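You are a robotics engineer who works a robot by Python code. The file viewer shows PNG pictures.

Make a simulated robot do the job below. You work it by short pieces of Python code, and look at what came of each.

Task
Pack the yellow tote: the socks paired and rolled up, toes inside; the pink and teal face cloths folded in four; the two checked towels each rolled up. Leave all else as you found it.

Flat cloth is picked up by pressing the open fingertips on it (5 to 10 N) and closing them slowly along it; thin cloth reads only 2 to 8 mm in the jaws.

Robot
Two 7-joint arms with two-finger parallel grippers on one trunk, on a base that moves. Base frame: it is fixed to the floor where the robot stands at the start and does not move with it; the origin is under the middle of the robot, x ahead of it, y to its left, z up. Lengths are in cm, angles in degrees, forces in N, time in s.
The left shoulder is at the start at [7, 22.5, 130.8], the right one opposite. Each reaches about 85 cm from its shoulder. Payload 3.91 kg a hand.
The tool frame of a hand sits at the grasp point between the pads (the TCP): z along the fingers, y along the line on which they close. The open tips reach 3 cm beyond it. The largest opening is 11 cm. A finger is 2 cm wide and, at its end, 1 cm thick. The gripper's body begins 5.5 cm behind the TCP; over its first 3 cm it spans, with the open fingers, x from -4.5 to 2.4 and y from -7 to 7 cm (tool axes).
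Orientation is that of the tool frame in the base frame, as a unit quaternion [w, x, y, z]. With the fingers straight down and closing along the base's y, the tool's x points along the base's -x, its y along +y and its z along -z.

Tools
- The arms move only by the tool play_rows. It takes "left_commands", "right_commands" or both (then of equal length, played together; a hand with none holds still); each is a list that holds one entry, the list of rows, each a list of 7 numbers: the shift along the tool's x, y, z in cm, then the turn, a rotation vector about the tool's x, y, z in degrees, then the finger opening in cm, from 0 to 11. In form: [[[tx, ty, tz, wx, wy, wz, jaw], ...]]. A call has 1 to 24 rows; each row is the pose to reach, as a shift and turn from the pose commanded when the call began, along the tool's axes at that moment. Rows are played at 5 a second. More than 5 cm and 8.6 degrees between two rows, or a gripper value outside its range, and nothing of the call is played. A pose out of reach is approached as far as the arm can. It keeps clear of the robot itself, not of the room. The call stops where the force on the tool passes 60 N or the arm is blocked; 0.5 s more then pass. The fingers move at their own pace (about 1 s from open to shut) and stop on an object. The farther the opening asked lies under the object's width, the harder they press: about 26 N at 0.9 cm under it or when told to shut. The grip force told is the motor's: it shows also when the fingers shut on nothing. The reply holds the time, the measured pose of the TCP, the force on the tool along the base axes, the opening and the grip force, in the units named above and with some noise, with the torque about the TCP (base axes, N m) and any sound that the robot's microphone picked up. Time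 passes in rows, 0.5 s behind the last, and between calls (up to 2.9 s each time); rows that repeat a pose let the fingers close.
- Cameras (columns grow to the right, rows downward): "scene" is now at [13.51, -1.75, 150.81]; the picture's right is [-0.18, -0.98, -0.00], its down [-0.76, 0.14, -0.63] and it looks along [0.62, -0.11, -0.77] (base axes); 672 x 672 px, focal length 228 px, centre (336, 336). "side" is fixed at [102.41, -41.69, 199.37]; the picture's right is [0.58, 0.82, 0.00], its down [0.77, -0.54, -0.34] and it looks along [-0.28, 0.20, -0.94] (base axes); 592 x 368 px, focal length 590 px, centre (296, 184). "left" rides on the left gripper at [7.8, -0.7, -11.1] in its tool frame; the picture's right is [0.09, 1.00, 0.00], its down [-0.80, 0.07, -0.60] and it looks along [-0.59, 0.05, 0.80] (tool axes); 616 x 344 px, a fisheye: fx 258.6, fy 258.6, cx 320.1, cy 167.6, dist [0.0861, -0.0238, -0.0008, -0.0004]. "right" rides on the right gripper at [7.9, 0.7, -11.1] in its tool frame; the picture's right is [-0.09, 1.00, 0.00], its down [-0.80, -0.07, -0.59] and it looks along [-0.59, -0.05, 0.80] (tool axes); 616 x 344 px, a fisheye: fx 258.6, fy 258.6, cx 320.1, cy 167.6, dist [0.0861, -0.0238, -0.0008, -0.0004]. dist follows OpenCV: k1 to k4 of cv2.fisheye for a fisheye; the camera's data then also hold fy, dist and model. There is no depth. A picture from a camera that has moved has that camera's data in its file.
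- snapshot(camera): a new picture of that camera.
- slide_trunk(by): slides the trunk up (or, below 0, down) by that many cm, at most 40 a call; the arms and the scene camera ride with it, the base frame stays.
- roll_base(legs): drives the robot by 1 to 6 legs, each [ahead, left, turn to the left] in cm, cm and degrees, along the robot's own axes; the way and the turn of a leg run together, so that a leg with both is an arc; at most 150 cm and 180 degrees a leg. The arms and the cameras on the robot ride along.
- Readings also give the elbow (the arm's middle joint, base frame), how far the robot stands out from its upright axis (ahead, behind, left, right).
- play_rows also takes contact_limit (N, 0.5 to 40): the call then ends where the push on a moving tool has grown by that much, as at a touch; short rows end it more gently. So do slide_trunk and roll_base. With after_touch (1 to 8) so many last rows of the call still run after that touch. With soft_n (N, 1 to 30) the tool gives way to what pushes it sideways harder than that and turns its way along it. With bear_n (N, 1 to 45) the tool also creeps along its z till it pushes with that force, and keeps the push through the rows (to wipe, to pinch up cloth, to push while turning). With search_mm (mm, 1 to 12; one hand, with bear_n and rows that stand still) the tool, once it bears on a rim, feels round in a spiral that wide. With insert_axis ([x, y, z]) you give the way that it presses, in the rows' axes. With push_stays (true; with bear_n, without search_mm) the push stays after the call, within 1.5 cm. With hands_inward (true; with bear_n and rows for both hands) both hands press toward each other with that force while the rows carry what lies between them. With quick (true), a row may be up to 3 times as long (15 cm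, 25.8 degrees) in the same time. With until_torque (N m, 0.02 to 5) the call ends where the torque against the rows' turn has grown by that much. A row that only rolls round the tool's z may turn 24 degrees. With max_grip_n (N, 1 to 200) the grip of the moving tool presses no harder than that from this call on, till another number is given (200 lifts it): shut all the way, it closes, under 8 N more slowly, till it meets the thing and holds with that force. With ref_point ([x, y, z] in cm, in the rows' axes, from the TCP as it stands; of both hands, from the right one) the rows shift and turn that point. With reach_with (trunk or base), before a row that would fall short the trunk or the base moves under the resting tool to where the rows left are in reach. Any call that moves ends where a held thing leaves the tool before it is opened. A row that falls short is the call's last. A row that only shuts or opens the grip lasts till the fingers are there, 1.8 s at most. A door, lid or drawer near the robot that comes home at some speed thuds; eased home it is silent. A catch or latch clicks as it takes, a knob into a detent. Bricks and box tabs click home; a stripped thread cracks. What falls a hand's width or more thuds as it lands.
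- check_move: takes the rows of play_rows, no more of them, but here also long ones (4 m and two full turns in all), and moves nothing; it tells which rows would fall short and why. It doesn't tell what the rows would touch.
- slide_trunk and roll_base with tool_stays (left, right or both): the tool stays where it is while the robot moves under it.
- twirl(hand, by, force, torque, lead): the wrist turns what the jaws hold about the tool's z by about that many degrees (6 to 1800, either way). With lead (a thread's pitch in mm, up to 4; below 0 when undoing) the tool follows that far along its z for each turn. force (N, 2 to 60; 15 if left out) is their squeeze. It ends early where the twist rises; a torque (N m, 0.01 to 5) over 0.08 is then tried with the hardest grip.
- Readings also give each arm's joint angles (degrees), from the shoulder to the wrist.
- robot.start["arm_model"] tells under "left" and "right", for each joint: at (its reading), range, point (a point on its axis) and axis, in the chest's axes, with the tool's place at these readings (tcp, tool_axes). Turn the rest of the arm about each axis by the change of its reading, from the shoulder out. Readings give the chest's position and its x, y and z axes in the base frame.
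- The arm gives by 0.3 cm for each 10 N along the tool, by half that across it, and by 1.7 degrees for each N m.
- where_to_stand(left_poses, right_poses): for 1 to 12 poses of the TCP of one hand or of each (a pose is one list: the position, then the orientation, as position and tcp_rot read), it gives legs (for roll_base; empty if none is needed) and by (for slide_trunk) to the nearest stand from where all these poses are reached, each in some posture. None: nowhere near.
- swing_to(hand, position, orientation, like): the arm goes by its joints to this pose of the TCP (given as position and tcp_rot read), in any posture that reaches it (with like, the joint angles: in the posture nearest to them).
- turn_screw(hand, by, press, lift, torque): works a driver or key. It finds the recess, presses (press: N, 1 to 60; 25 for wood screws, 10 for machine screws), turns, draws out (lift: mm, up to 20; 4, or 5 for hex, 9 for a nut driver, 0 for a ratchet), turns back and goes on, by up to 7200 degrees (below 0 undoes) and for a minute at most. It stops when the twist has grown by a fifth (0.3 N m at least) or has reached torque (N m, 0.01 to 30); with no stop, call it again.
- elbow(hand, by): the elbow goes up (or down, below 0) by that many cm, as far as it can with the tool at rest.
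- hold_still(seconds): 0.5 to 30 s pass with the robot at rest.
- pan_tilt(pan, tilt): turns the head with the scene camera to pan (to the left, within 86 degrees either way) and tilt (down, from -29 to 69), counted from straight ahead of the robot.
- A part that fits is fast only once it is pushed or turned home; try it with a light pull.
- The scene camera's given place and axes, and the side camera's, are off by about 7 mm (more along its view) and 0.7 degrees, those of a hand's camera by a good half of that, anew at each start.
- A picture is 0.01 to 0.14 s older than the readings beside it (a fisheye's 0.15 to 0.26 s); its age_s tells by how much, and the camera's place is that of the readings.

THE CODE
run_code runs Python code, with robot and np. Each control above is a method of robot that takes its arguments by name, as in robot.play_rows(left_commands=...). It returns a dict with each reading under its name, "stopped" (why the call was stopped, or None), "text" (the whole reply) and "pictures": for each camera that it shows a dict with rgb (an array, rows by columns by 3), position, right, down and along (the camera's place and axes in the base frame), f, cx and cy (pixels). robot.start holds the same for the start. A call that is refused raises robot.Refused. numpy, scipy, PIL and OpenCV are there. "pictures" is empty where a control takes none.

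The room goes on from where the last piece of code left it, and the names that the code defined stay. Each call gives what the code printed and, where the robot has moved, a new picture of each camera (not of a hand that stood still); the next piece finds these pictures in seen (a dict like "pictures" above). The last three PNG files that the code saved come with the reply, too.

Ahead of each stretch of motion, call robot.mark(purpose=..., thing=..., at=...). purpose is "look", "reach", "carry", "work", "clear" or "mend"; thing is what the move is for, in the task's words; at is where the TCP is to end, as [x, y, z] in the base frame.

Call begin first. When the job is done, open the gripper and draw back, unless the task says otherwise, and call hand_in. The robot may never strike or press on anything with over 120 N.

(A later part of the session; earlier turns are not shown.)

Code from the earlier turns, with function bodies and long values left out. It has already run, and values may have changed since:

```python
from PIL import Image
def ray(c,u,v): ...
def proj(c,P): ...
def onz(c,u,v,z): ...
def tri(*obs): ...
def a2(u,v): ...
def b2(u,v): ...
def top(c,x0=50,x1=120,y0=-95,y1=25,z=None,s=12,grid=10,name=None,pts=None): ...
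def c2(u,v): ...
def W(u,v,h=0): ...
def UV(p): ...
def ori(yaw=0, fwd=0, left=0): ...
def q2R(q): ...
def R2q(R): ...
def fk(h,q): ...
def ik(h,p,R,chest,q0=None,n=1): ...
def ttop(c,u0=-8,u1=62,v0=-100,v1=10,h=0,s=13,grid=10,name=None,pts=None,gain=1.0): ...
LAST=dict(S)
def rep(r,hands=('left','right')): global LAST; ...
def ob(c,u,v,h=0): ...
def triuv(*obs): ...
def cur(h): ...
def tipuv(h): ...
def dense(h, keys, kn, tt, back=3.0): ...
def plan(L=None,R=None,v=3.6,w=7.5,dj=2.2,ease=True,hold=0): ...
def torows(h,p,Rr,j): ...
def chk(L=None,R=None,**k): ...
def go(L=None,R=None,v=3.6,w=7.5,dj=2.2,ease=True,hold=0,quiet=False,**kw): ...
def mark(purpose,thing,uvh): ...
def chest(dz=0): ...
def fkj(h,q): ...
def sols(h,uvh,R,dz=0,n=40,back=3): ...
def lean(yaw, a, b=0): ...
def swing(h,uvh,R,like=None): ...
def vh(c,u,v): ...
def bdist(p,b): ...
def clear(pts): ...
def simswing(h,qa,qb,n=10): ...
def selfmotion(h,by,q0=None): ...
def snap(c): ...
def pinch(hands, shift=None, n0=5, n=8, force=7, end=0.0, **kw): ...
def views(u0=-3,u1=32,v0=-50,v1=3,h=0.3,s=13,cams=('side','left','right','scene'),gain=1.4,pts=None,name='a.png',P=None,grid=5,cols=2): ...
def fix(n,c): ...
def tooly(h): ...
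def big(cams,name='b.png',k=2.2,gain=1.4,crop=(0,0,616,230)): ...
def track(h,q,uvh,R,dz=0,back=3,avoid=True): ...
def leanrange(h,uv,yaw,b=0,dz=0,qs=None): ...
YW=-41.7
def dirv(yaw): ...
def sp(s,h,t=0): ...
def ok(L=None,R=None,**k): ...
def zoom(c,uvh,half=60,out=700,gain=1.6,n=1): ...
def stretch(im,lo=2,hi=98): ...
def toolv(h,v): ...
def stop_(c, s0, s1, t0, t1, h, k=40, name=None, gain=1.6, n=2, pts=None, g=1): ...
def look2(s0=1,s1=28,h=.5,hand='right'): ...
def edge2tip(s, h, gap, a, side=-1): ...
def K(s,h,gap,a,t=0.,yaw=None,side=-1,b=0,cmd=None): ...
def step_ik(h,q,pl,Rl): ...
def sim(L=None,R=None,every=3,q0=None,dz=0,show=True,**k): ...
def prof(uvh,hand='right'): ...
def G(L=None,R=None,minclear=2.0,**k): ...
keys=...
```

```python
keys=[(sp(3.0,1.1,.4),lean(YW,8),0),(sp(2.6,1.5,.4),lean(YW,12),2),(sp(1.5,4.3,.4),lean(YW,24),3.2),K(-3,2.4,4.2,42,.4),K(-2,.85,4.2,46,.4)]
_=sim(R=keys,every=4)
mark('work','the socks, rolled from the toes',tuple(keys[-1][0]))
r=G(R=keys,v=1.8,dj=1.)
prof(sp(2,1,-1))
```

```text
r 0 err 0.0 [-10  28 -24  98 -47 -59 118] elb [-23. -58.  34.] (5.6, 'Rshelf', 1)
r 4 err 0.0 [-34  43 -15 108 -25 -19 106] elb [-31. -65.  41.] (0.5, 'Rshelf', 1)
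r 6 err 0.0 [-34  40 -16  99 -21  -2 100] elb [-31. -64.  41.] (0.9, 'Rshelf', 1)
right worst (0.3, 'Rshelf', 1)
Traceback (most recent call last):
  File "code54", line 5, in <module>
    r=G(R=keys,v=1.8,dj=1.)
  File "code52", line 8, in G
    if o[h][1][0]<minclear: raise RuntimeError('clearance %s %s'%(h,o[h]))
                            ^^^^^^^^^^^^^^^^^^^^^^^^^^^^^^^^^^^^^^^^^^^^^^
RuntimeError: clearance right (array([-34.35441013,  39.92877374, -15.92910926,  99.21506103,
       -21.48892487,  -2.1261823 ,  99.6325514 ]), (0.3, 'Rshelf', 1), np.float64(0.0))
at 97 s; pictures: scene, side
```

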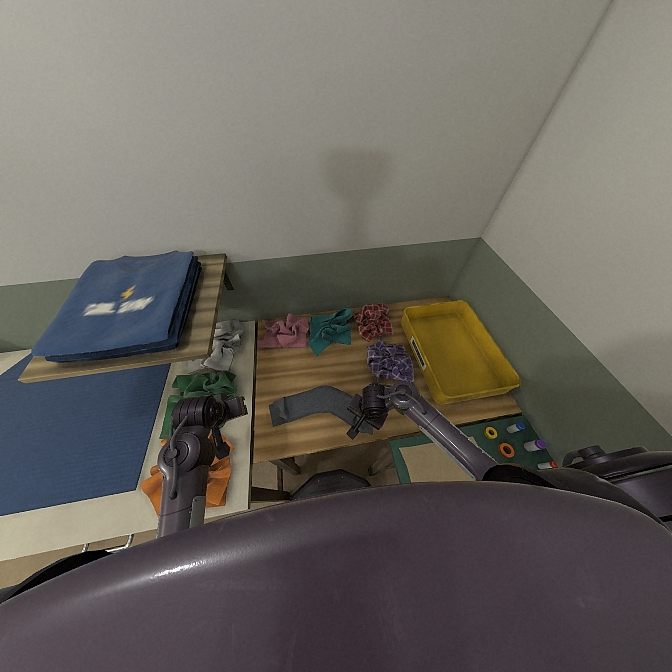

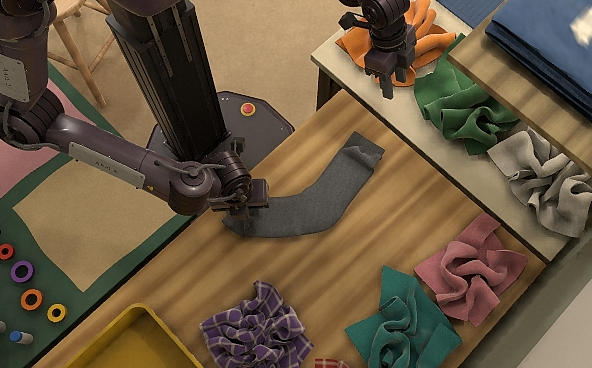

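```python
qe=selfmotion('right',-1.5)
_=sim(R=keys,every=3,q0=qe)
```

```text
[ -7  23 -25  95 -50 -65 120] [-21.5 -55.8  33. ] (7.9, 'Rshelf', 1)
[ -9  21 -23  96 -48 -66 115] [-22.3 -55.   32.7] (8.7, 'Rshelf', 1)
[-11  19 -21  96 -45 -67 111] [-23.1 -54.1  32.5] (9.5, 'Rshelf', 1)
[-12  18 -19  96 -43 -69 107] [-23.9 -53.3  32.4] (10.3, 'Rshelf', 1)
[-13  16 -17  97 -40 -70 102] [-24.6 -52.5  32.3] (11.1, 'Rshelf', 1)
[-14  14 -16  97 -37 -71  98] [-25.2 -51.7  32.2] (11.9, 'Rshelf', 1)
[-16  13 -15  97 -34 -71  93] [-25.8 -51.   32.1] (12.5, 'table', 4)
[-17  11 -14  98 -30 -72  89] [-26.3 -50.3  32.1] (12.5, 'table', 4)
[-17  10 -14  98 -27 -72  84] [-26.8 -49.6  32.1] (12.5, 'table', 4)
[-18   9 -13  98 -24 -73  81] [-27.1 -49.1  32.1] (12.5, 'table', 4)
[-18   9 -13  98 -24 -73  81] [-27.1 -49.1  32.1] (12.5, 'table', 4)
[-18   9 -13  98 -24 -73  81] [-27.1 -49.1  32.1] (12.5, 'table', 4)
[-18   9 -13  98 -24 -73  81] [-27.1 -49.1  32.1] (12.5, 'table', 4)
[-18   9 -13  98 -24 -73  81] [-27.1 -49.1  32.1] (12.5, 'table', 4)
[-18   9 -13  98 -24 -73  81] [-27.1 -49.1  32.1] (12.5, 'table', 4)
[-18   9 -13  98 -24 -73  81] [-27.1 -49.1  32.1] (12.5, 'table', 4)
[-18   9 -13  98 -24 -73  81] [-27.1 -49.1  32.1] (12.5, 'table', 4)
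[-18   9 -13  98 -24 -73  81] [-27.1 -49.1  32.1] (12.5, 'table', 4)
[-18   9 -13  98 -24 -73  81] [-27.1 -49.1  32.1] (12.5, 'table', 4)
[-18   9 -13  98 -24 -73  81] [-27.1 -49.1  32.1] (12.5, 'table', 4)
[-18   9 -13  98 -24 -73  81] [-27.1 -49.1  32.1] (12.5, 'table', 4)
[-18   9 -13  98 -24 -73  81] [-27.1 -49.1  32.1] (12.5, 'table', 4)
[-18   9 -13  98 -24 -73  81] [-27.1 -49.1  32.1] (12.5, 'table', 4)
[-18   9 -13  98 -24 -73  81] [-27.1 -49.1  32.1] (12.5, 'table', 4)
[-18   9 -13  98 -24 -73  81] [-27.1 -49.1  32.1] (12.5, 'table', 4)
[-18   9 -13  98 -24 -73  81] [-27.1 -49.1  32.1] (12.5, 'table', 4)
[-18   9 -13  98 -24 -73  81] [-27.1 -49.1  32.1] (12.5, 'table', 4)
[-18   9 -13  98 -24 -73  81] [-27.1 -49.1  32.1] (12.5, 'table', 4)
[-18   9 -13  98 -24 -73  81] [-27.1 -49.1  32.1] (12.5, 'table', 4)
[-18   9 -13  98 -24 -73  81] [-27.1 -49.1  32.1] (12.5, 'table', 4)
[-18   9 -13  98 -24 -73  81] [-27.1 -49.1  32.1] (12.5, 'table', 4)
[-18   9 -13  98 -24 -73  81] [-27.1 -49.1  32.1] (12.5, 'table', 4)
[-18   9 -13  98 -24 -73  81] [-27.1 -49.1  32.1] (12.5, 'table', 4)
[-18   9 -13  98 -24 -73  81] [-27.1 -49.1  32.1] (12.5, 'table', 4)
[-18   9 -13  98 -24 -73  81] [-27.  -49.2  32.1] (12.5, 'table', 4)
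r 0 err 0.0 [-22   8  -8 100 -28 -68  80] elb [-29. -49.  33.] (12.5, 'table', 4)
r 3 err 0.0 [-33   3  11 108 -48 -46  79] elb [-35. -47.  35.] (13.8, 'table', 4)
r 6 err 0.0 [-34   4  18  95 -55 -19  72] elb [-35. -47.  35.] (8.8, 'table', 4)
right worst (8.8, 'table', 4)
at 97 s; pictures: none, as the robot has not moved
```

```python
r=rep(robot.elbow(hand='right',by=-2),('right',))
_=sim(R=keys,every=9)
r=G(R=keys,v=1.8,dj=1.,minclear=4)
prof(sp(2,1,-1))
```

```text
t=97.4 stopped=None
 right tip [  6.84 -36.17   0.85] gap 0.41 F [-1.5, -1.3, -1.3] q [-11  19 -21  96 -45 -68 111] elb [-23. -54.  32.]
 >> stops so far: 2
r 0 err 0.0 [-14  22 -19  98 -45 -62 110] elb [-25. -56.  33.] (7.9, 'Rshelf', 1)
r 6 err 0.0 [-36  32  -7  99 -30  -5  93] elb [-33. -60.  39.] (3.4, 'Rshelf', 1)
right worst (2.7, 'Rshelf', 1)
Traceback (most recent call last):
  File "code56", line 4, in <module>
    r=G(R=keys,v=1.8,dj=1.,minclear=4)
  File "code52", line 8, in G
    if o[h][1][0]<minclear: raise RuntimeError('clearance %s %s'%(h,o[h]))
                            ^^^^^^^^^^^^^^^^^^^^^^^^^^^^^^^^^^^^^^^^^^^^^^
RuntimeError: clearance right (array([-36.3578709 ,  31.76774347,  -7.16463975,  98.53799956,
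       -29.90437349,  -4.60970173,  93.0225243 ]), (2.8, 'Rshelf', 1), np.float64(0.0))
at 97 s; pictures: scene, side
```

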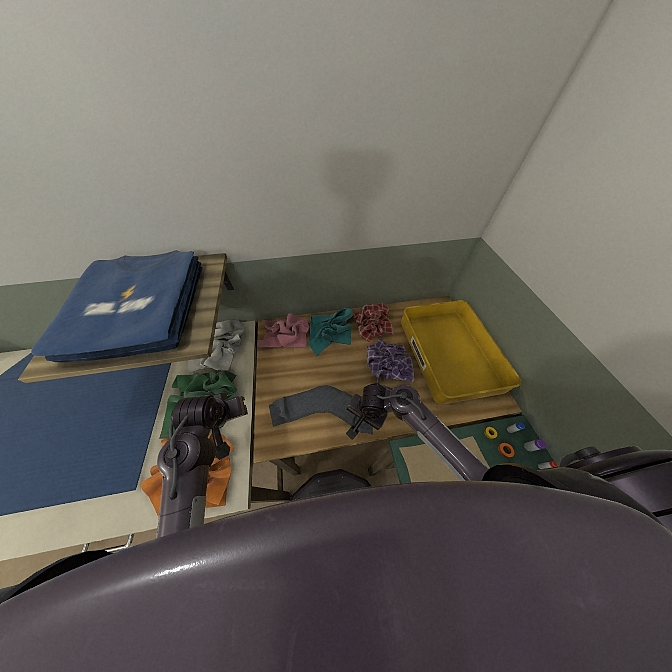

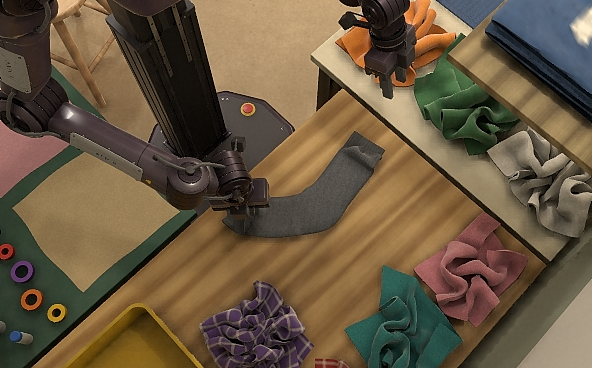

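```python
r=G(R=keys[:2]+[(sp(2.2,4.8,.4),lean(YW,14),4.2)],v=1.8,dj=1.,minclear=4)
def SW(h,uvh,R,like,minclear=3,minh=1.5,dry=False):
    q,e,P=track(h,like,uvh,R,avoid=False);cp,cR=chest();qa=np.array(LAST[h+'_joint angles']);wc=(99,);T=[]
    for t in np.linspace(0,1,21):
        a,b,pts,J=fkj(h,qa*(1-t)+q*t);wc=min(wc,clear(UV((cR@pts.T).T+cp)));T.append(UV(cR@(a+3*b[:,2])+cp))
    T=np.array(T);print('swing q',q.round(),'err %.2f'%e,wc,'tips',T[::4].round(1).tolist())
    if dry: return q
    if e>.3 or wc[0]<minclear or T[:,2].min()<minh: raise RuntimeError('swing unsafe')
    r=swing(h,uvh,R,q)
    if r['stopped']: raise RuntimeError(r['text'])
    return r
k=K(-3,2.4,4.2,42,.4)
q=SW('right',k[0],k[1],[-33,6,11,104,-48,-30,79],dry=True)
_=sim(R=[K(-2,.85,4.2,46,.4)],q0=q,every=9)
prof(sp(2,1,-1))
```

```text
t=99.1 stopped=None
 right tip [  5.61 -38.1    4.84] gap 4.18 F [-0.2, -0.1, -1.7] q [-20  25 -13 108 -49 -58 113] elb [-27. -57.  34.]
 >> right joints allow a turn about the tool's z of: [110.0, -340.0] | stops so far: 2
swing q [-37.   8.  15. 102. -52. -22.  78.] err 0.00 (6.5, 'Rshelf', 1) tips [[5.5, -37.9, 5.0], [5.3, -37.3, 4.6], [5.1, -37.2, 4.3], [4.7, -37.7, 4.1], [4.1, -38.9, 3.9], [3.1, -40.6, 3.8]]
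r 0 err 0.0 [-28   7   2 108 -43 -61  86] elb [-32. -48.  34.] (15.0, 'Rshelf', 1)
r 5 err 0.0 [-35   8  14  96 -51 -16  75] elb [-35. -50.  36.] (8.8, 'table', 4)
right worst (8.8, 'table', 4)
at 99 s; pictures: scene, right, side, a.png
```

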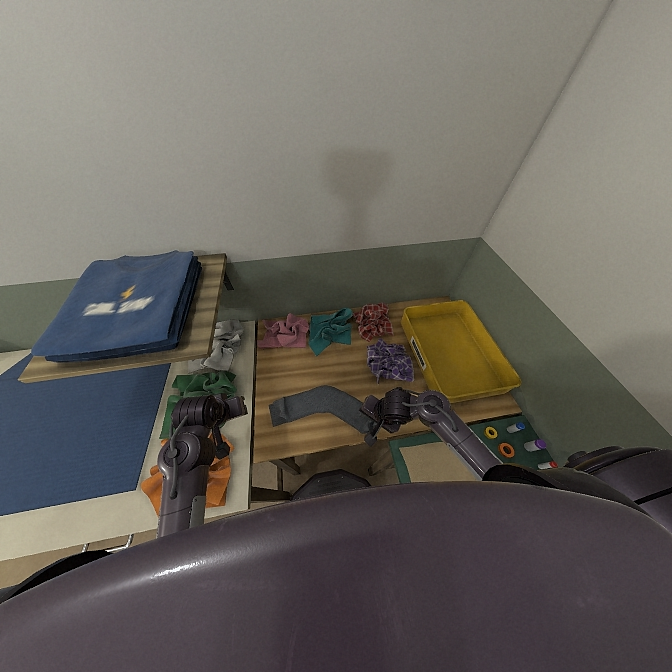

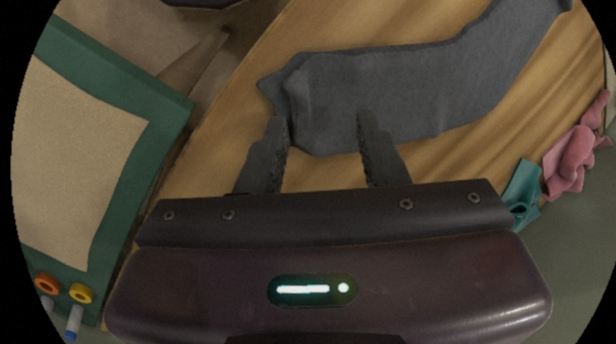

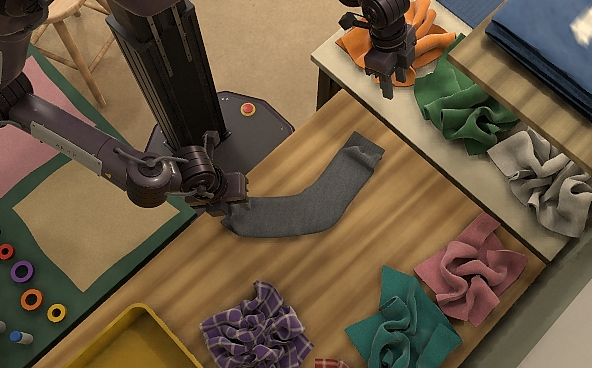

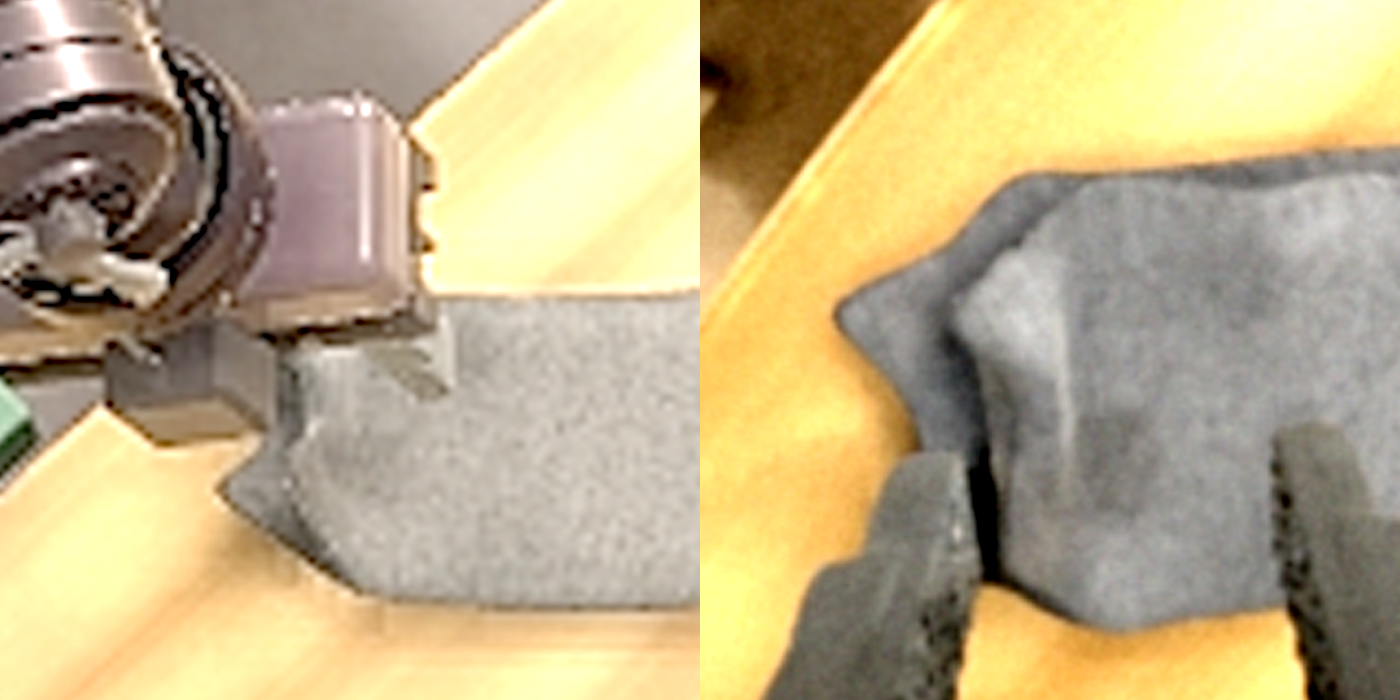

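```python
Ra=fix('right',snap('right'))
r=SW('right',k[0],k[1],[-33,6,11,104,-48,-30,79])
r=G(R=[K(-2,.8,4.2,44,.4)],v=1.5,minclear=4)
Rb=fix('right',snap('right'))
prof(sp(2,1,-1));look2_=None
Image.fromarray(np.vstack([stop_(Ra,-4,10,-6,7,0,k=50),stop_(Rb,-4,10,-6,7,0,k=50)])).save('b.png')
Image.fromarray(stop_('side',-4,10,-6,7,0,k=50)).save('c.png')
```

```text
swing q [-37.   8.  15. 102. -52. -22.  78.] err 0.00 (6.5, 'Rshelf', 1) tips [[5.5, -37.9, 5.0], [5.3, -37.3, 4.6], [5.1, -37.2, 4.3], [4.7, -37.7, 4.1], [4.1, -38.9, 3.9], [3.1, -40.6, 3.8]]
t=100.6 stopped=None
 right tip [  3.14 -40.64   3.77] gap 4.18 F [-1.3, 2.3, -2.4] q [-38   8  15 102 -51 -22  78] elb [-36. -50.  36.]
 >> stops so far: 2
t=101.5 stopped=None
 right tip [  3.76 -39.93   2.31] gap 4.18 F [0.2, -0.1, -0.2] q [-36   8  14  98 -50 -19  75] elb [-35. -50.  36.]
 >> right joints allow a turn about the tool's z of: [80.0, -290.0] | stops so far: 2
at 102 s; pictures: scene, right, side, a.png, b.png, c.png
```

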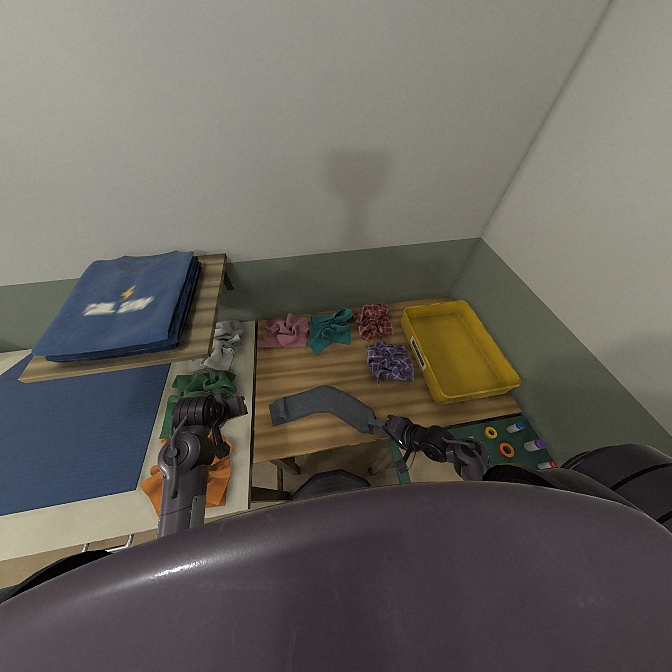

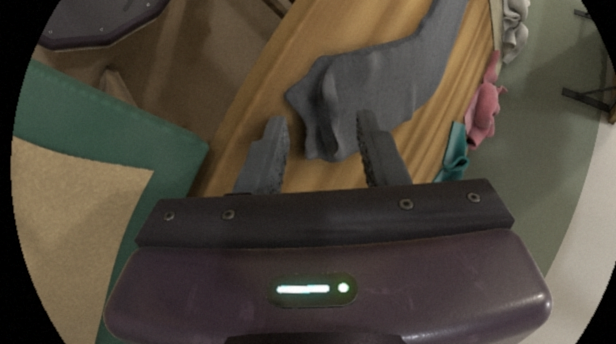

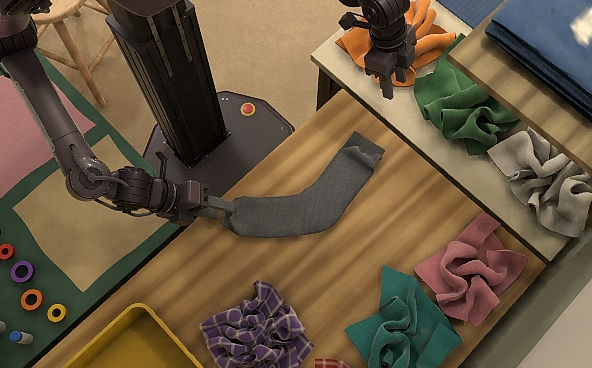

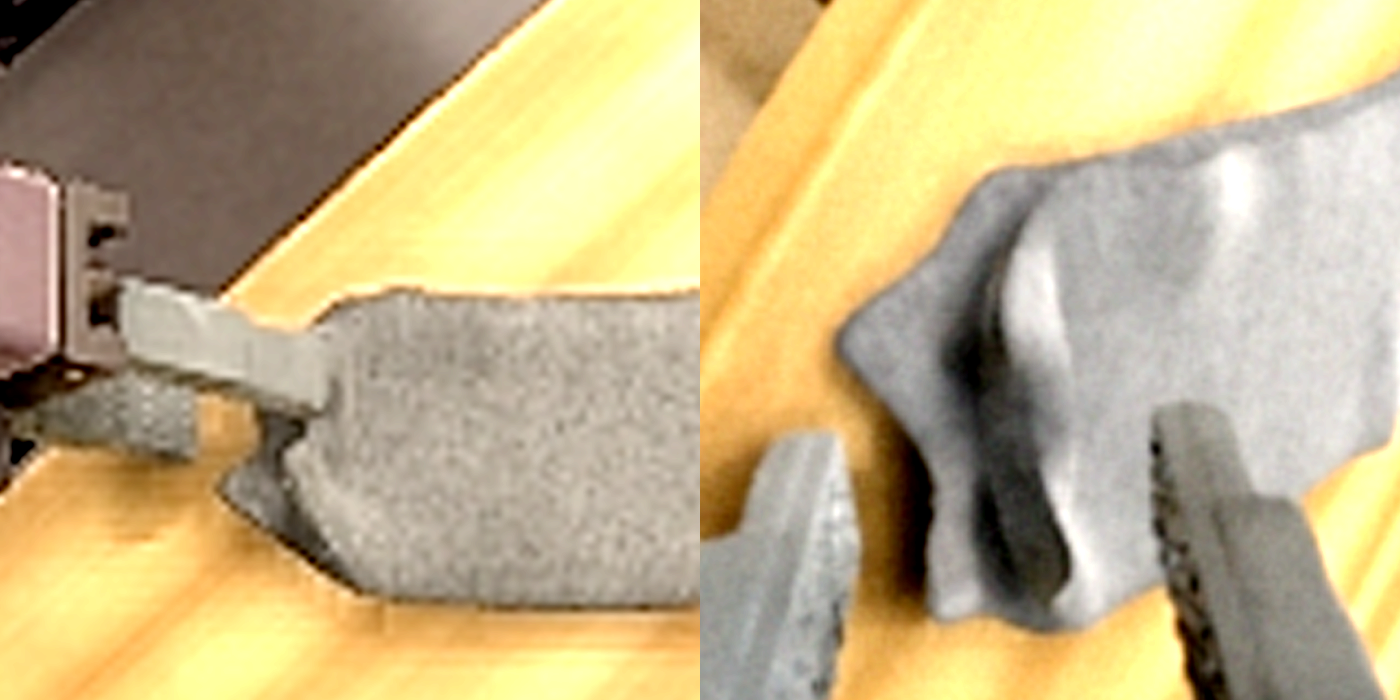

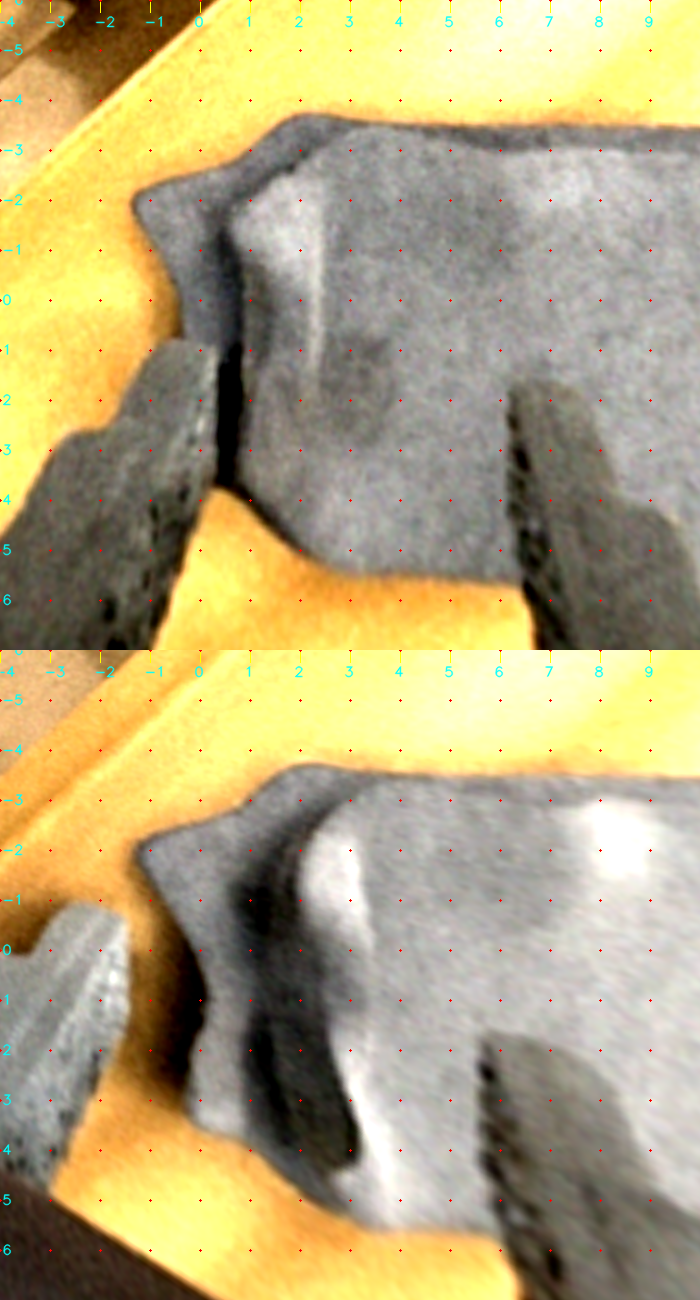

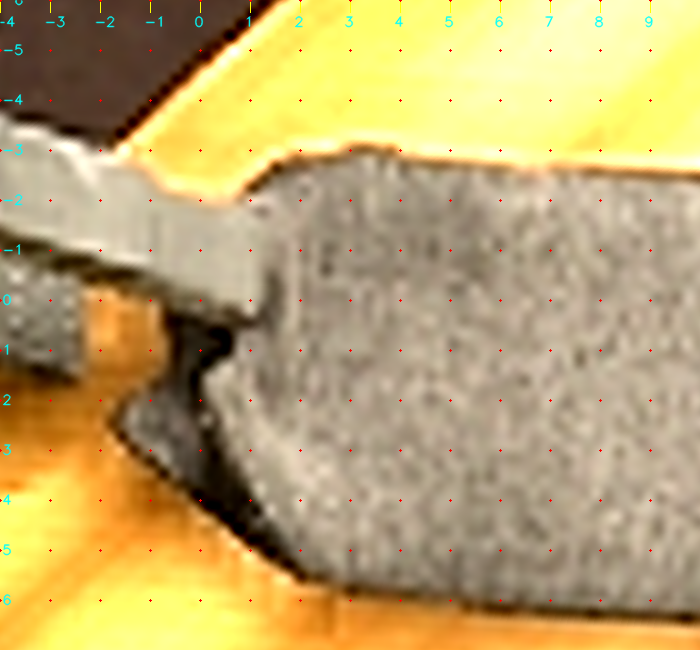

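```python
r=G(R=[K(-1.4,.47,4.2,30,1.0),K(1.4,.47,4.2,30,.9),K(2.6,.72,3.6,42,.6)],v=1.2,w=5,minclear=4)
prof(sp(3,1,-1))
```

```text
t=104.1 stopped=None
 right tip [  6.86 -36.71   1.9 ] gap 3.48 F [-0.8, 0.5, -0.3] q [-31   6   8  97 -45 -26  76] elb [-33. -48.  34.]
 >> right joints allow a turn about the tool's z of: [60.0, -300.0] | stops so far: 2
at 104 s; pictures: scene, right, side, a.png
```

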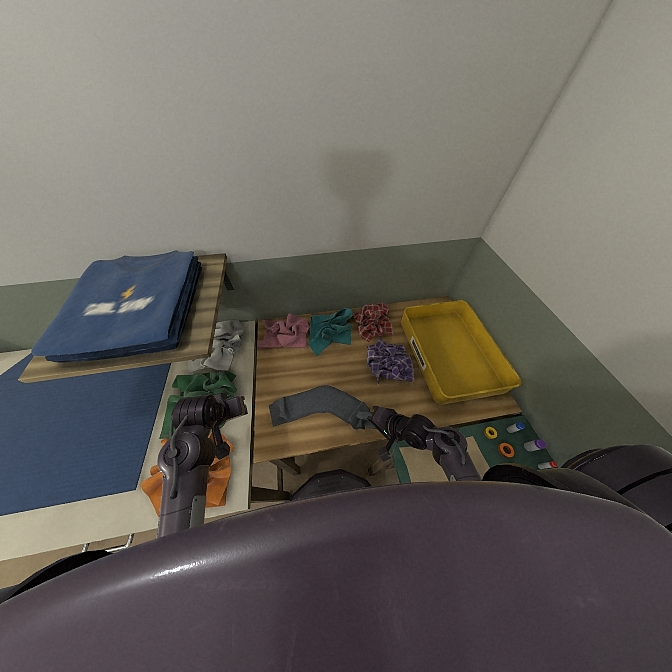

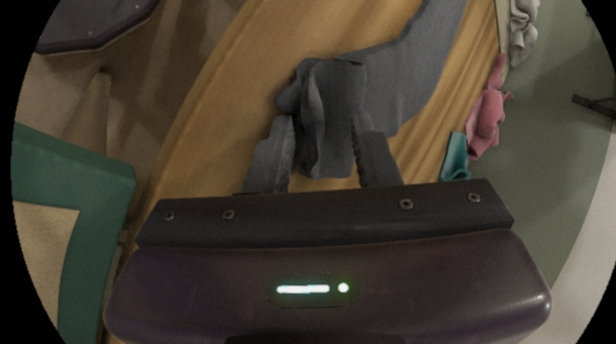

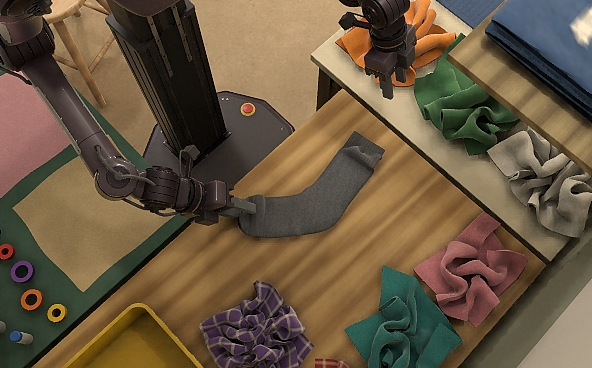

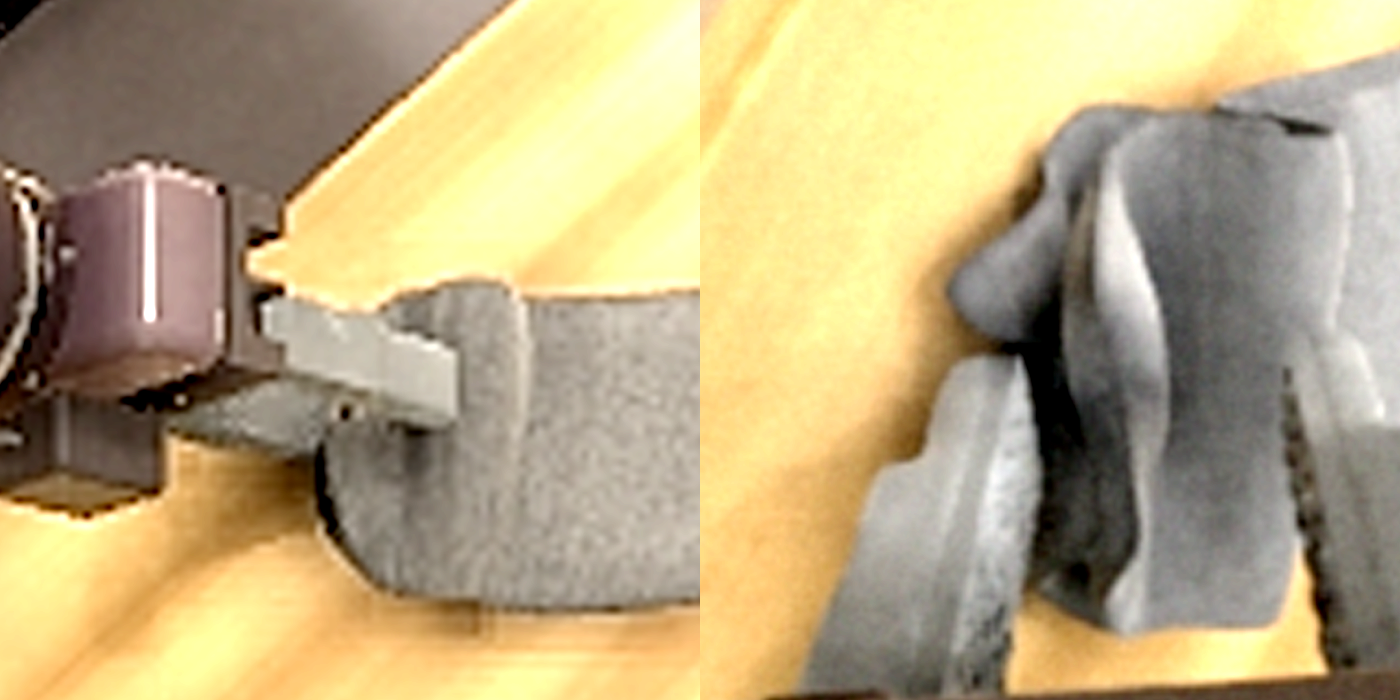

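```python
r=G(R=[K(3.2,.62,2.0,34,.9),K(3.6,.55,.6,30,.9,cmd=0)],v=.6,dj=.7,hold=3,ease=False,max_grip_n=20)
prof(sp(3,1,-1))
```

```text
t=106.1 stopped=None
 right tip [  7.11 -37.02   0.74] gap 0.32 F [-1.1, -0.9, -1.0] q [-28   6   4  98 -39 -41  76] elb [-32. -48.  34.]
 >> right joints allow a turn about the tool's z of: [40.0, -310.0] | stops so far: 2
at 106 s; pictures: scene, right, side, a.png
```

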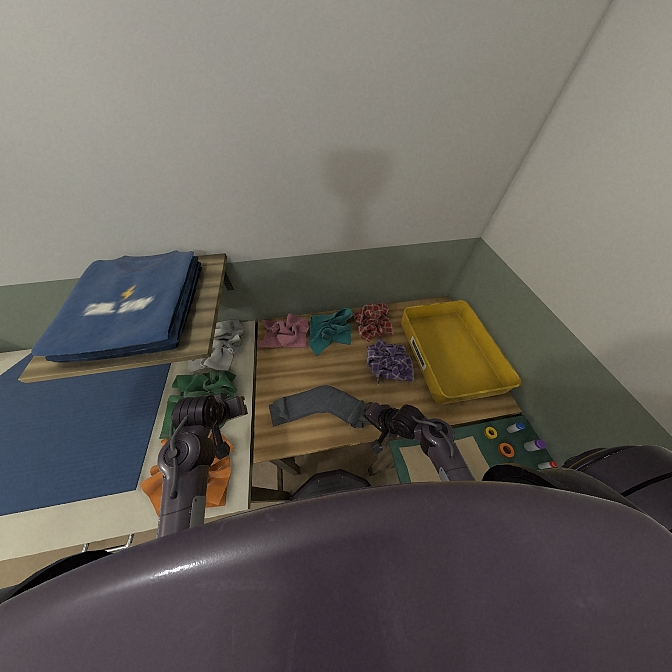

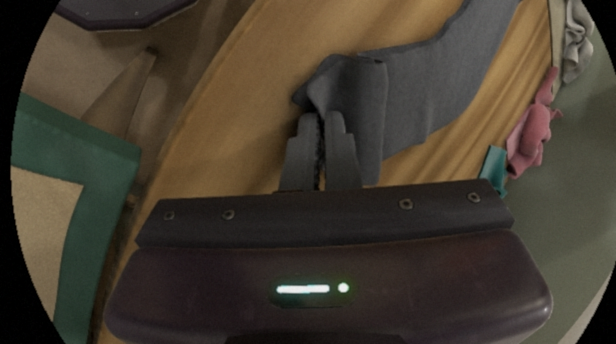

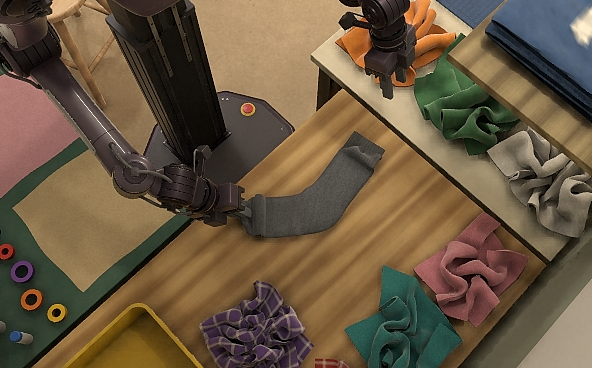

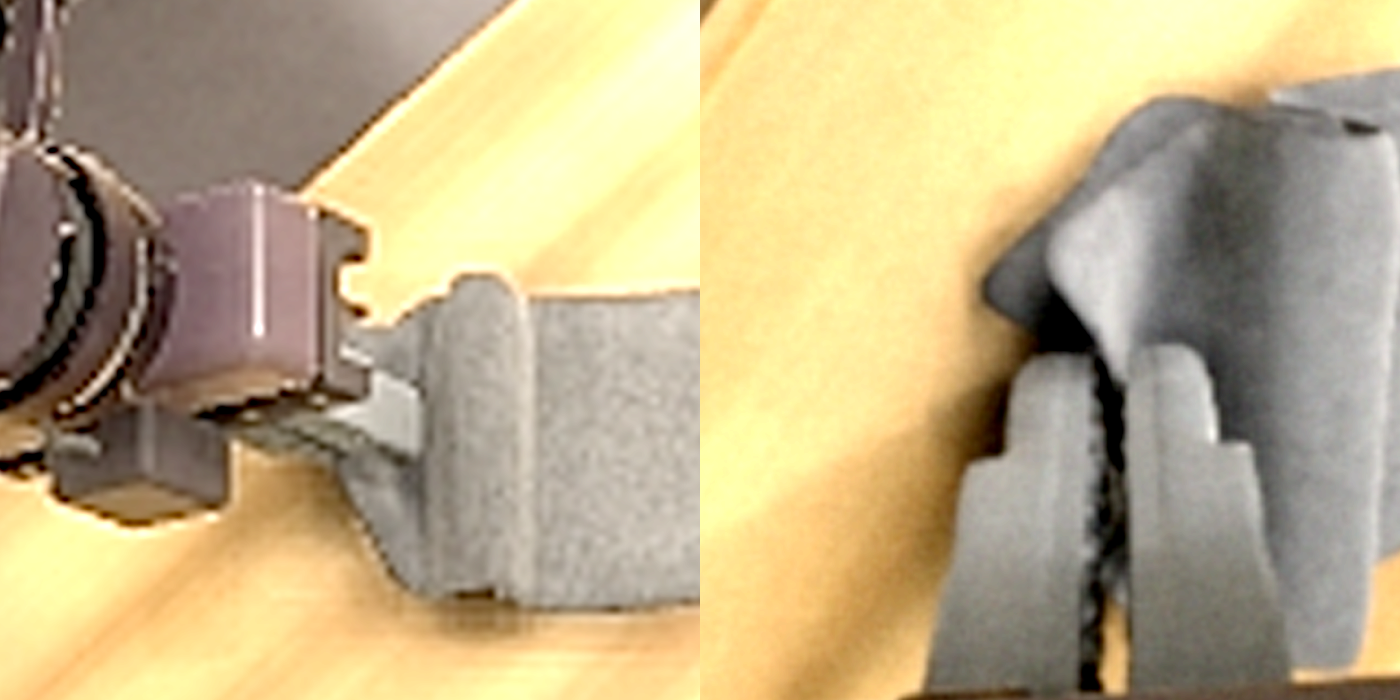

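```python
r=G(R=[(sp(2.6,2.2,.9),lean(YW,30),0),(sp(3.6,4.6,.9),lean(YW,18),0)],v=1.3)
prof(sp(4,2,-1))
```

```text
t=107.6 stopped=None
 right tip [  6.85 -37.2    4.6 ] gap 0.32 F [-1.3, -1.6, -1.6] q [-26   6   0 108 -40 -62  83] elb [-31. -48.  33.]
 >> right joints allow a turn about the tool's z of: [40.0, -330.0] | stops so far: 2
at 108 s; pictures: scene, right, side, a.png
```

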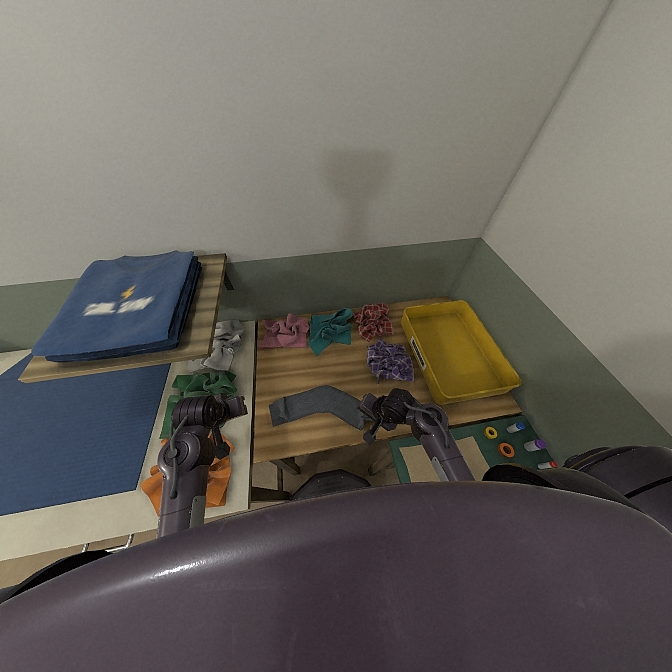

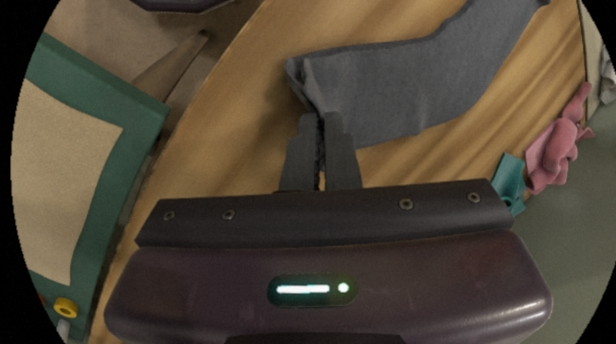

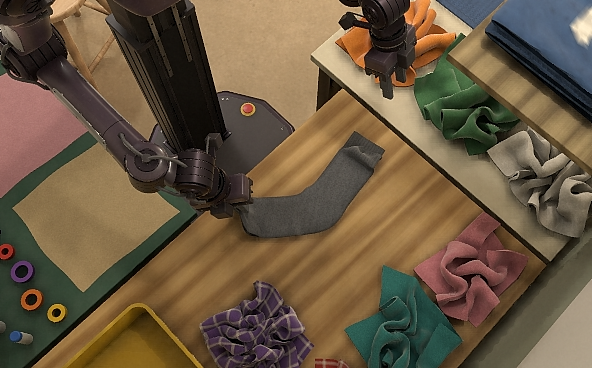

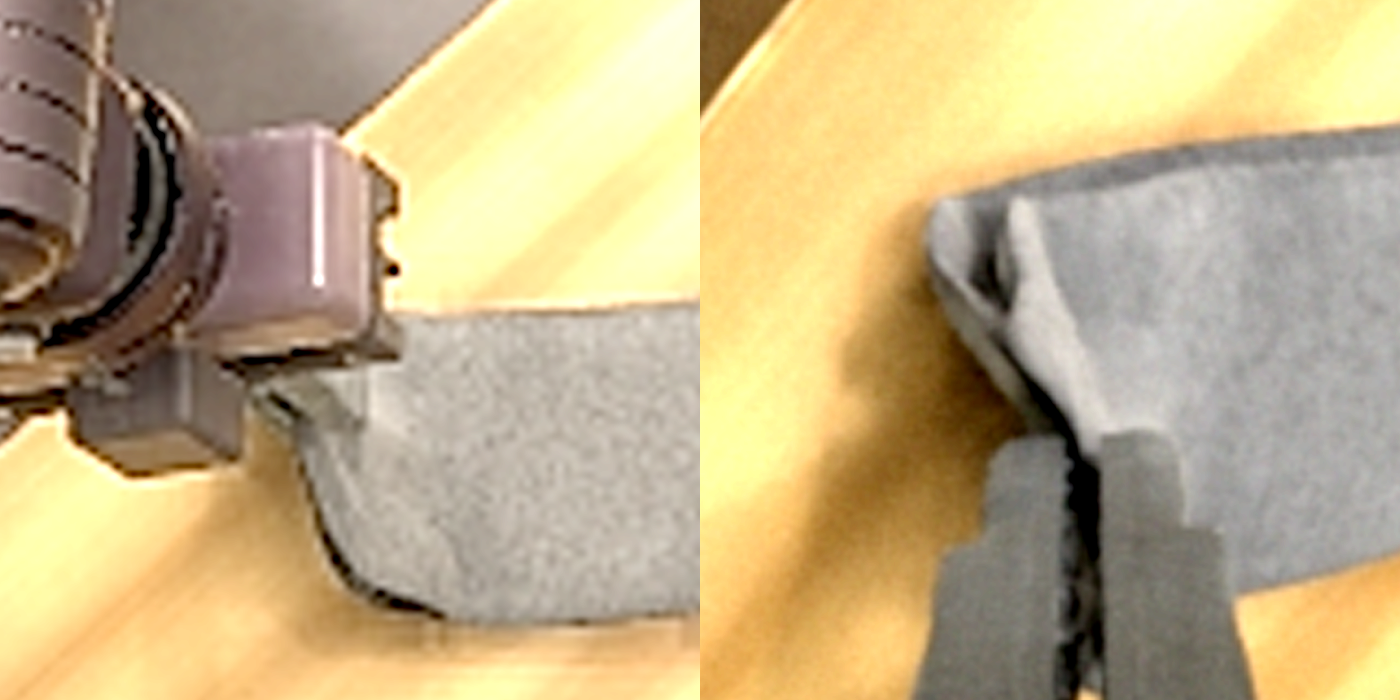

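```python
keys=[(sp(6,4.6,.9),lean(YW,-12),0),(sp(8,3.2,.9),lean(YW,-34),0),(sp(8.3,1.5,.9),lean(YW,-39),0)]
mark('work','the socks, rolled from the toes',tuple(keys[-1][0]))
r=G(R=keys,v=1.4,w=6)
prof(sp(7,1,-1))
```

```text
t=111.9 stopped=None
 right tip [ 10.03 -33.79   1.45] gap 0.32 F [-1.8, 0.5, 0.7] q [  19   -5  -31   50  -21 -107   93] elb [ -8. -41.  33.]
 >> right joints allow a turn about the tool's z of: [130.0, -70.0] | stops so far: 2
at 112 s; pictures: scene, right, side, a.png
```

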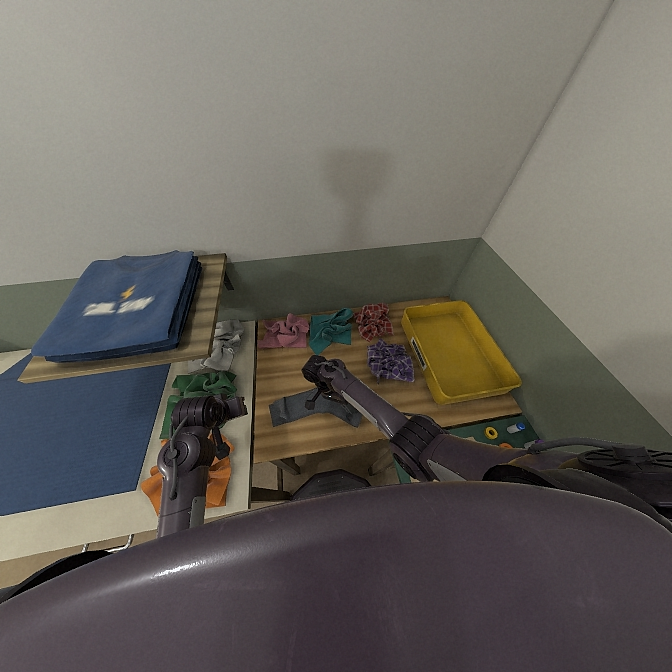

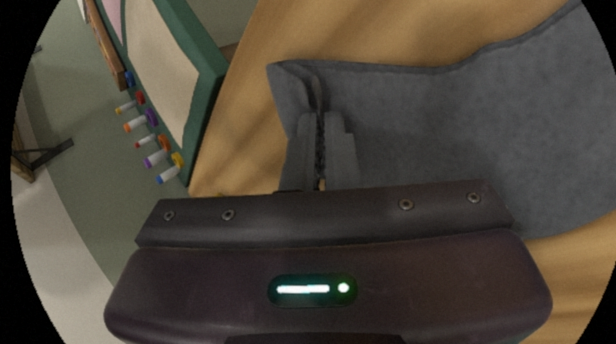

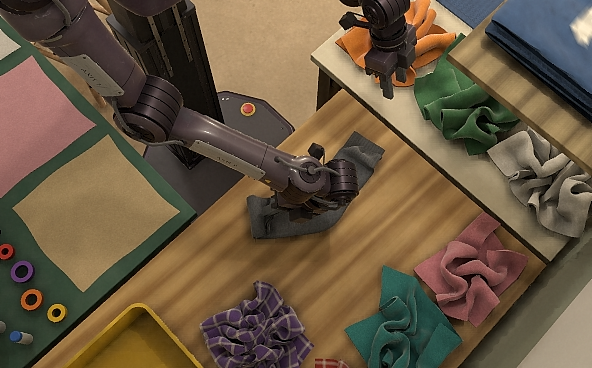

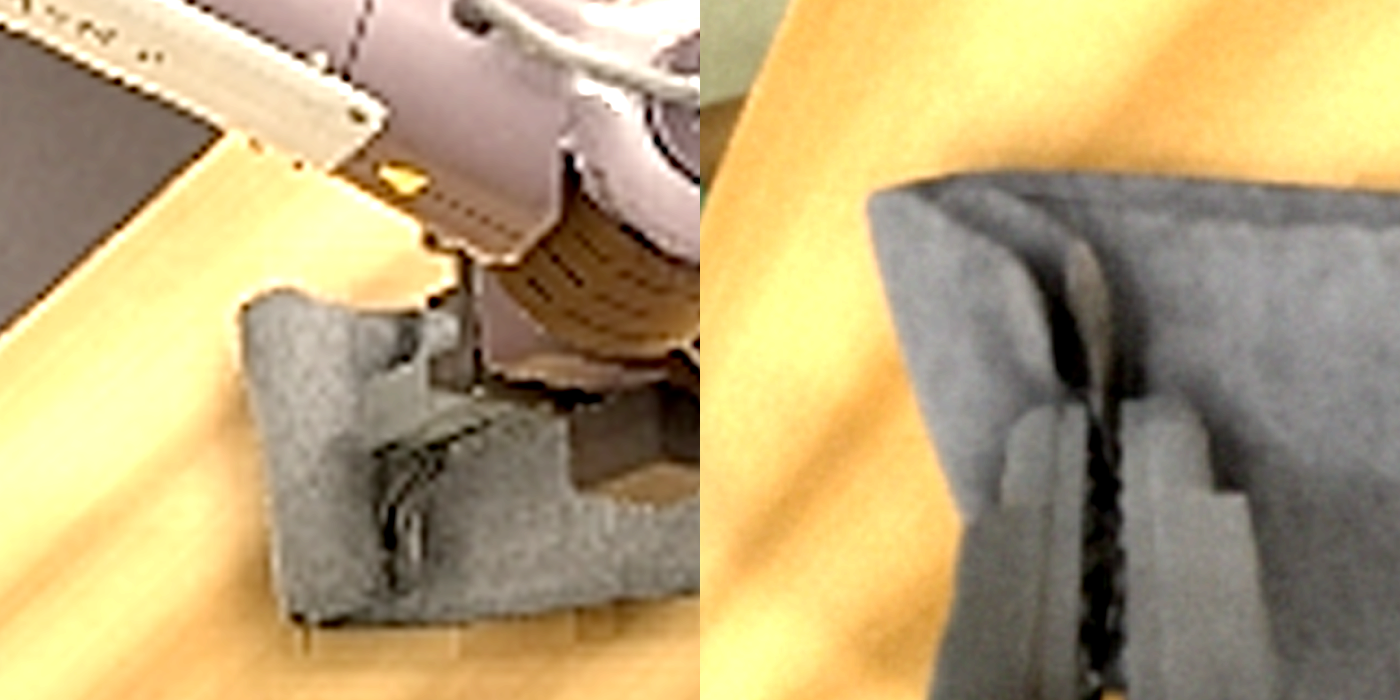

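```python
t0=tipuv('right');y=toolv('right',[0,1,0]);z=toolv('right',[0,0,1])
keys=[(sp(9.2,1.9,.9),lean(YW,-30),1.8),(sp(11.2,1.9,.9),lean(YW,-20),2.2),(sp(11.2,4.5,.9),lean(YW,-8),3),(sp(6.5,6,.9),lean(YW,20),4)]
r=G(R=keys,v=1.8,dj=1.)
look2(-2,26,1.)
```

```text
t=115.2 stopped=None
 right tip [  8.72 -34.97   6.09] gap 3.86 F [0.5, -2.0, -1.5] q [-24   6  -3 108 -39 -63  86] elb [-30. -48.  33.]
 >> right joints allow a turn about the tool's z of: [40.0, -330.0] | stops so far: 2
at 115 s; pictures: scene, right, side, a.png
```

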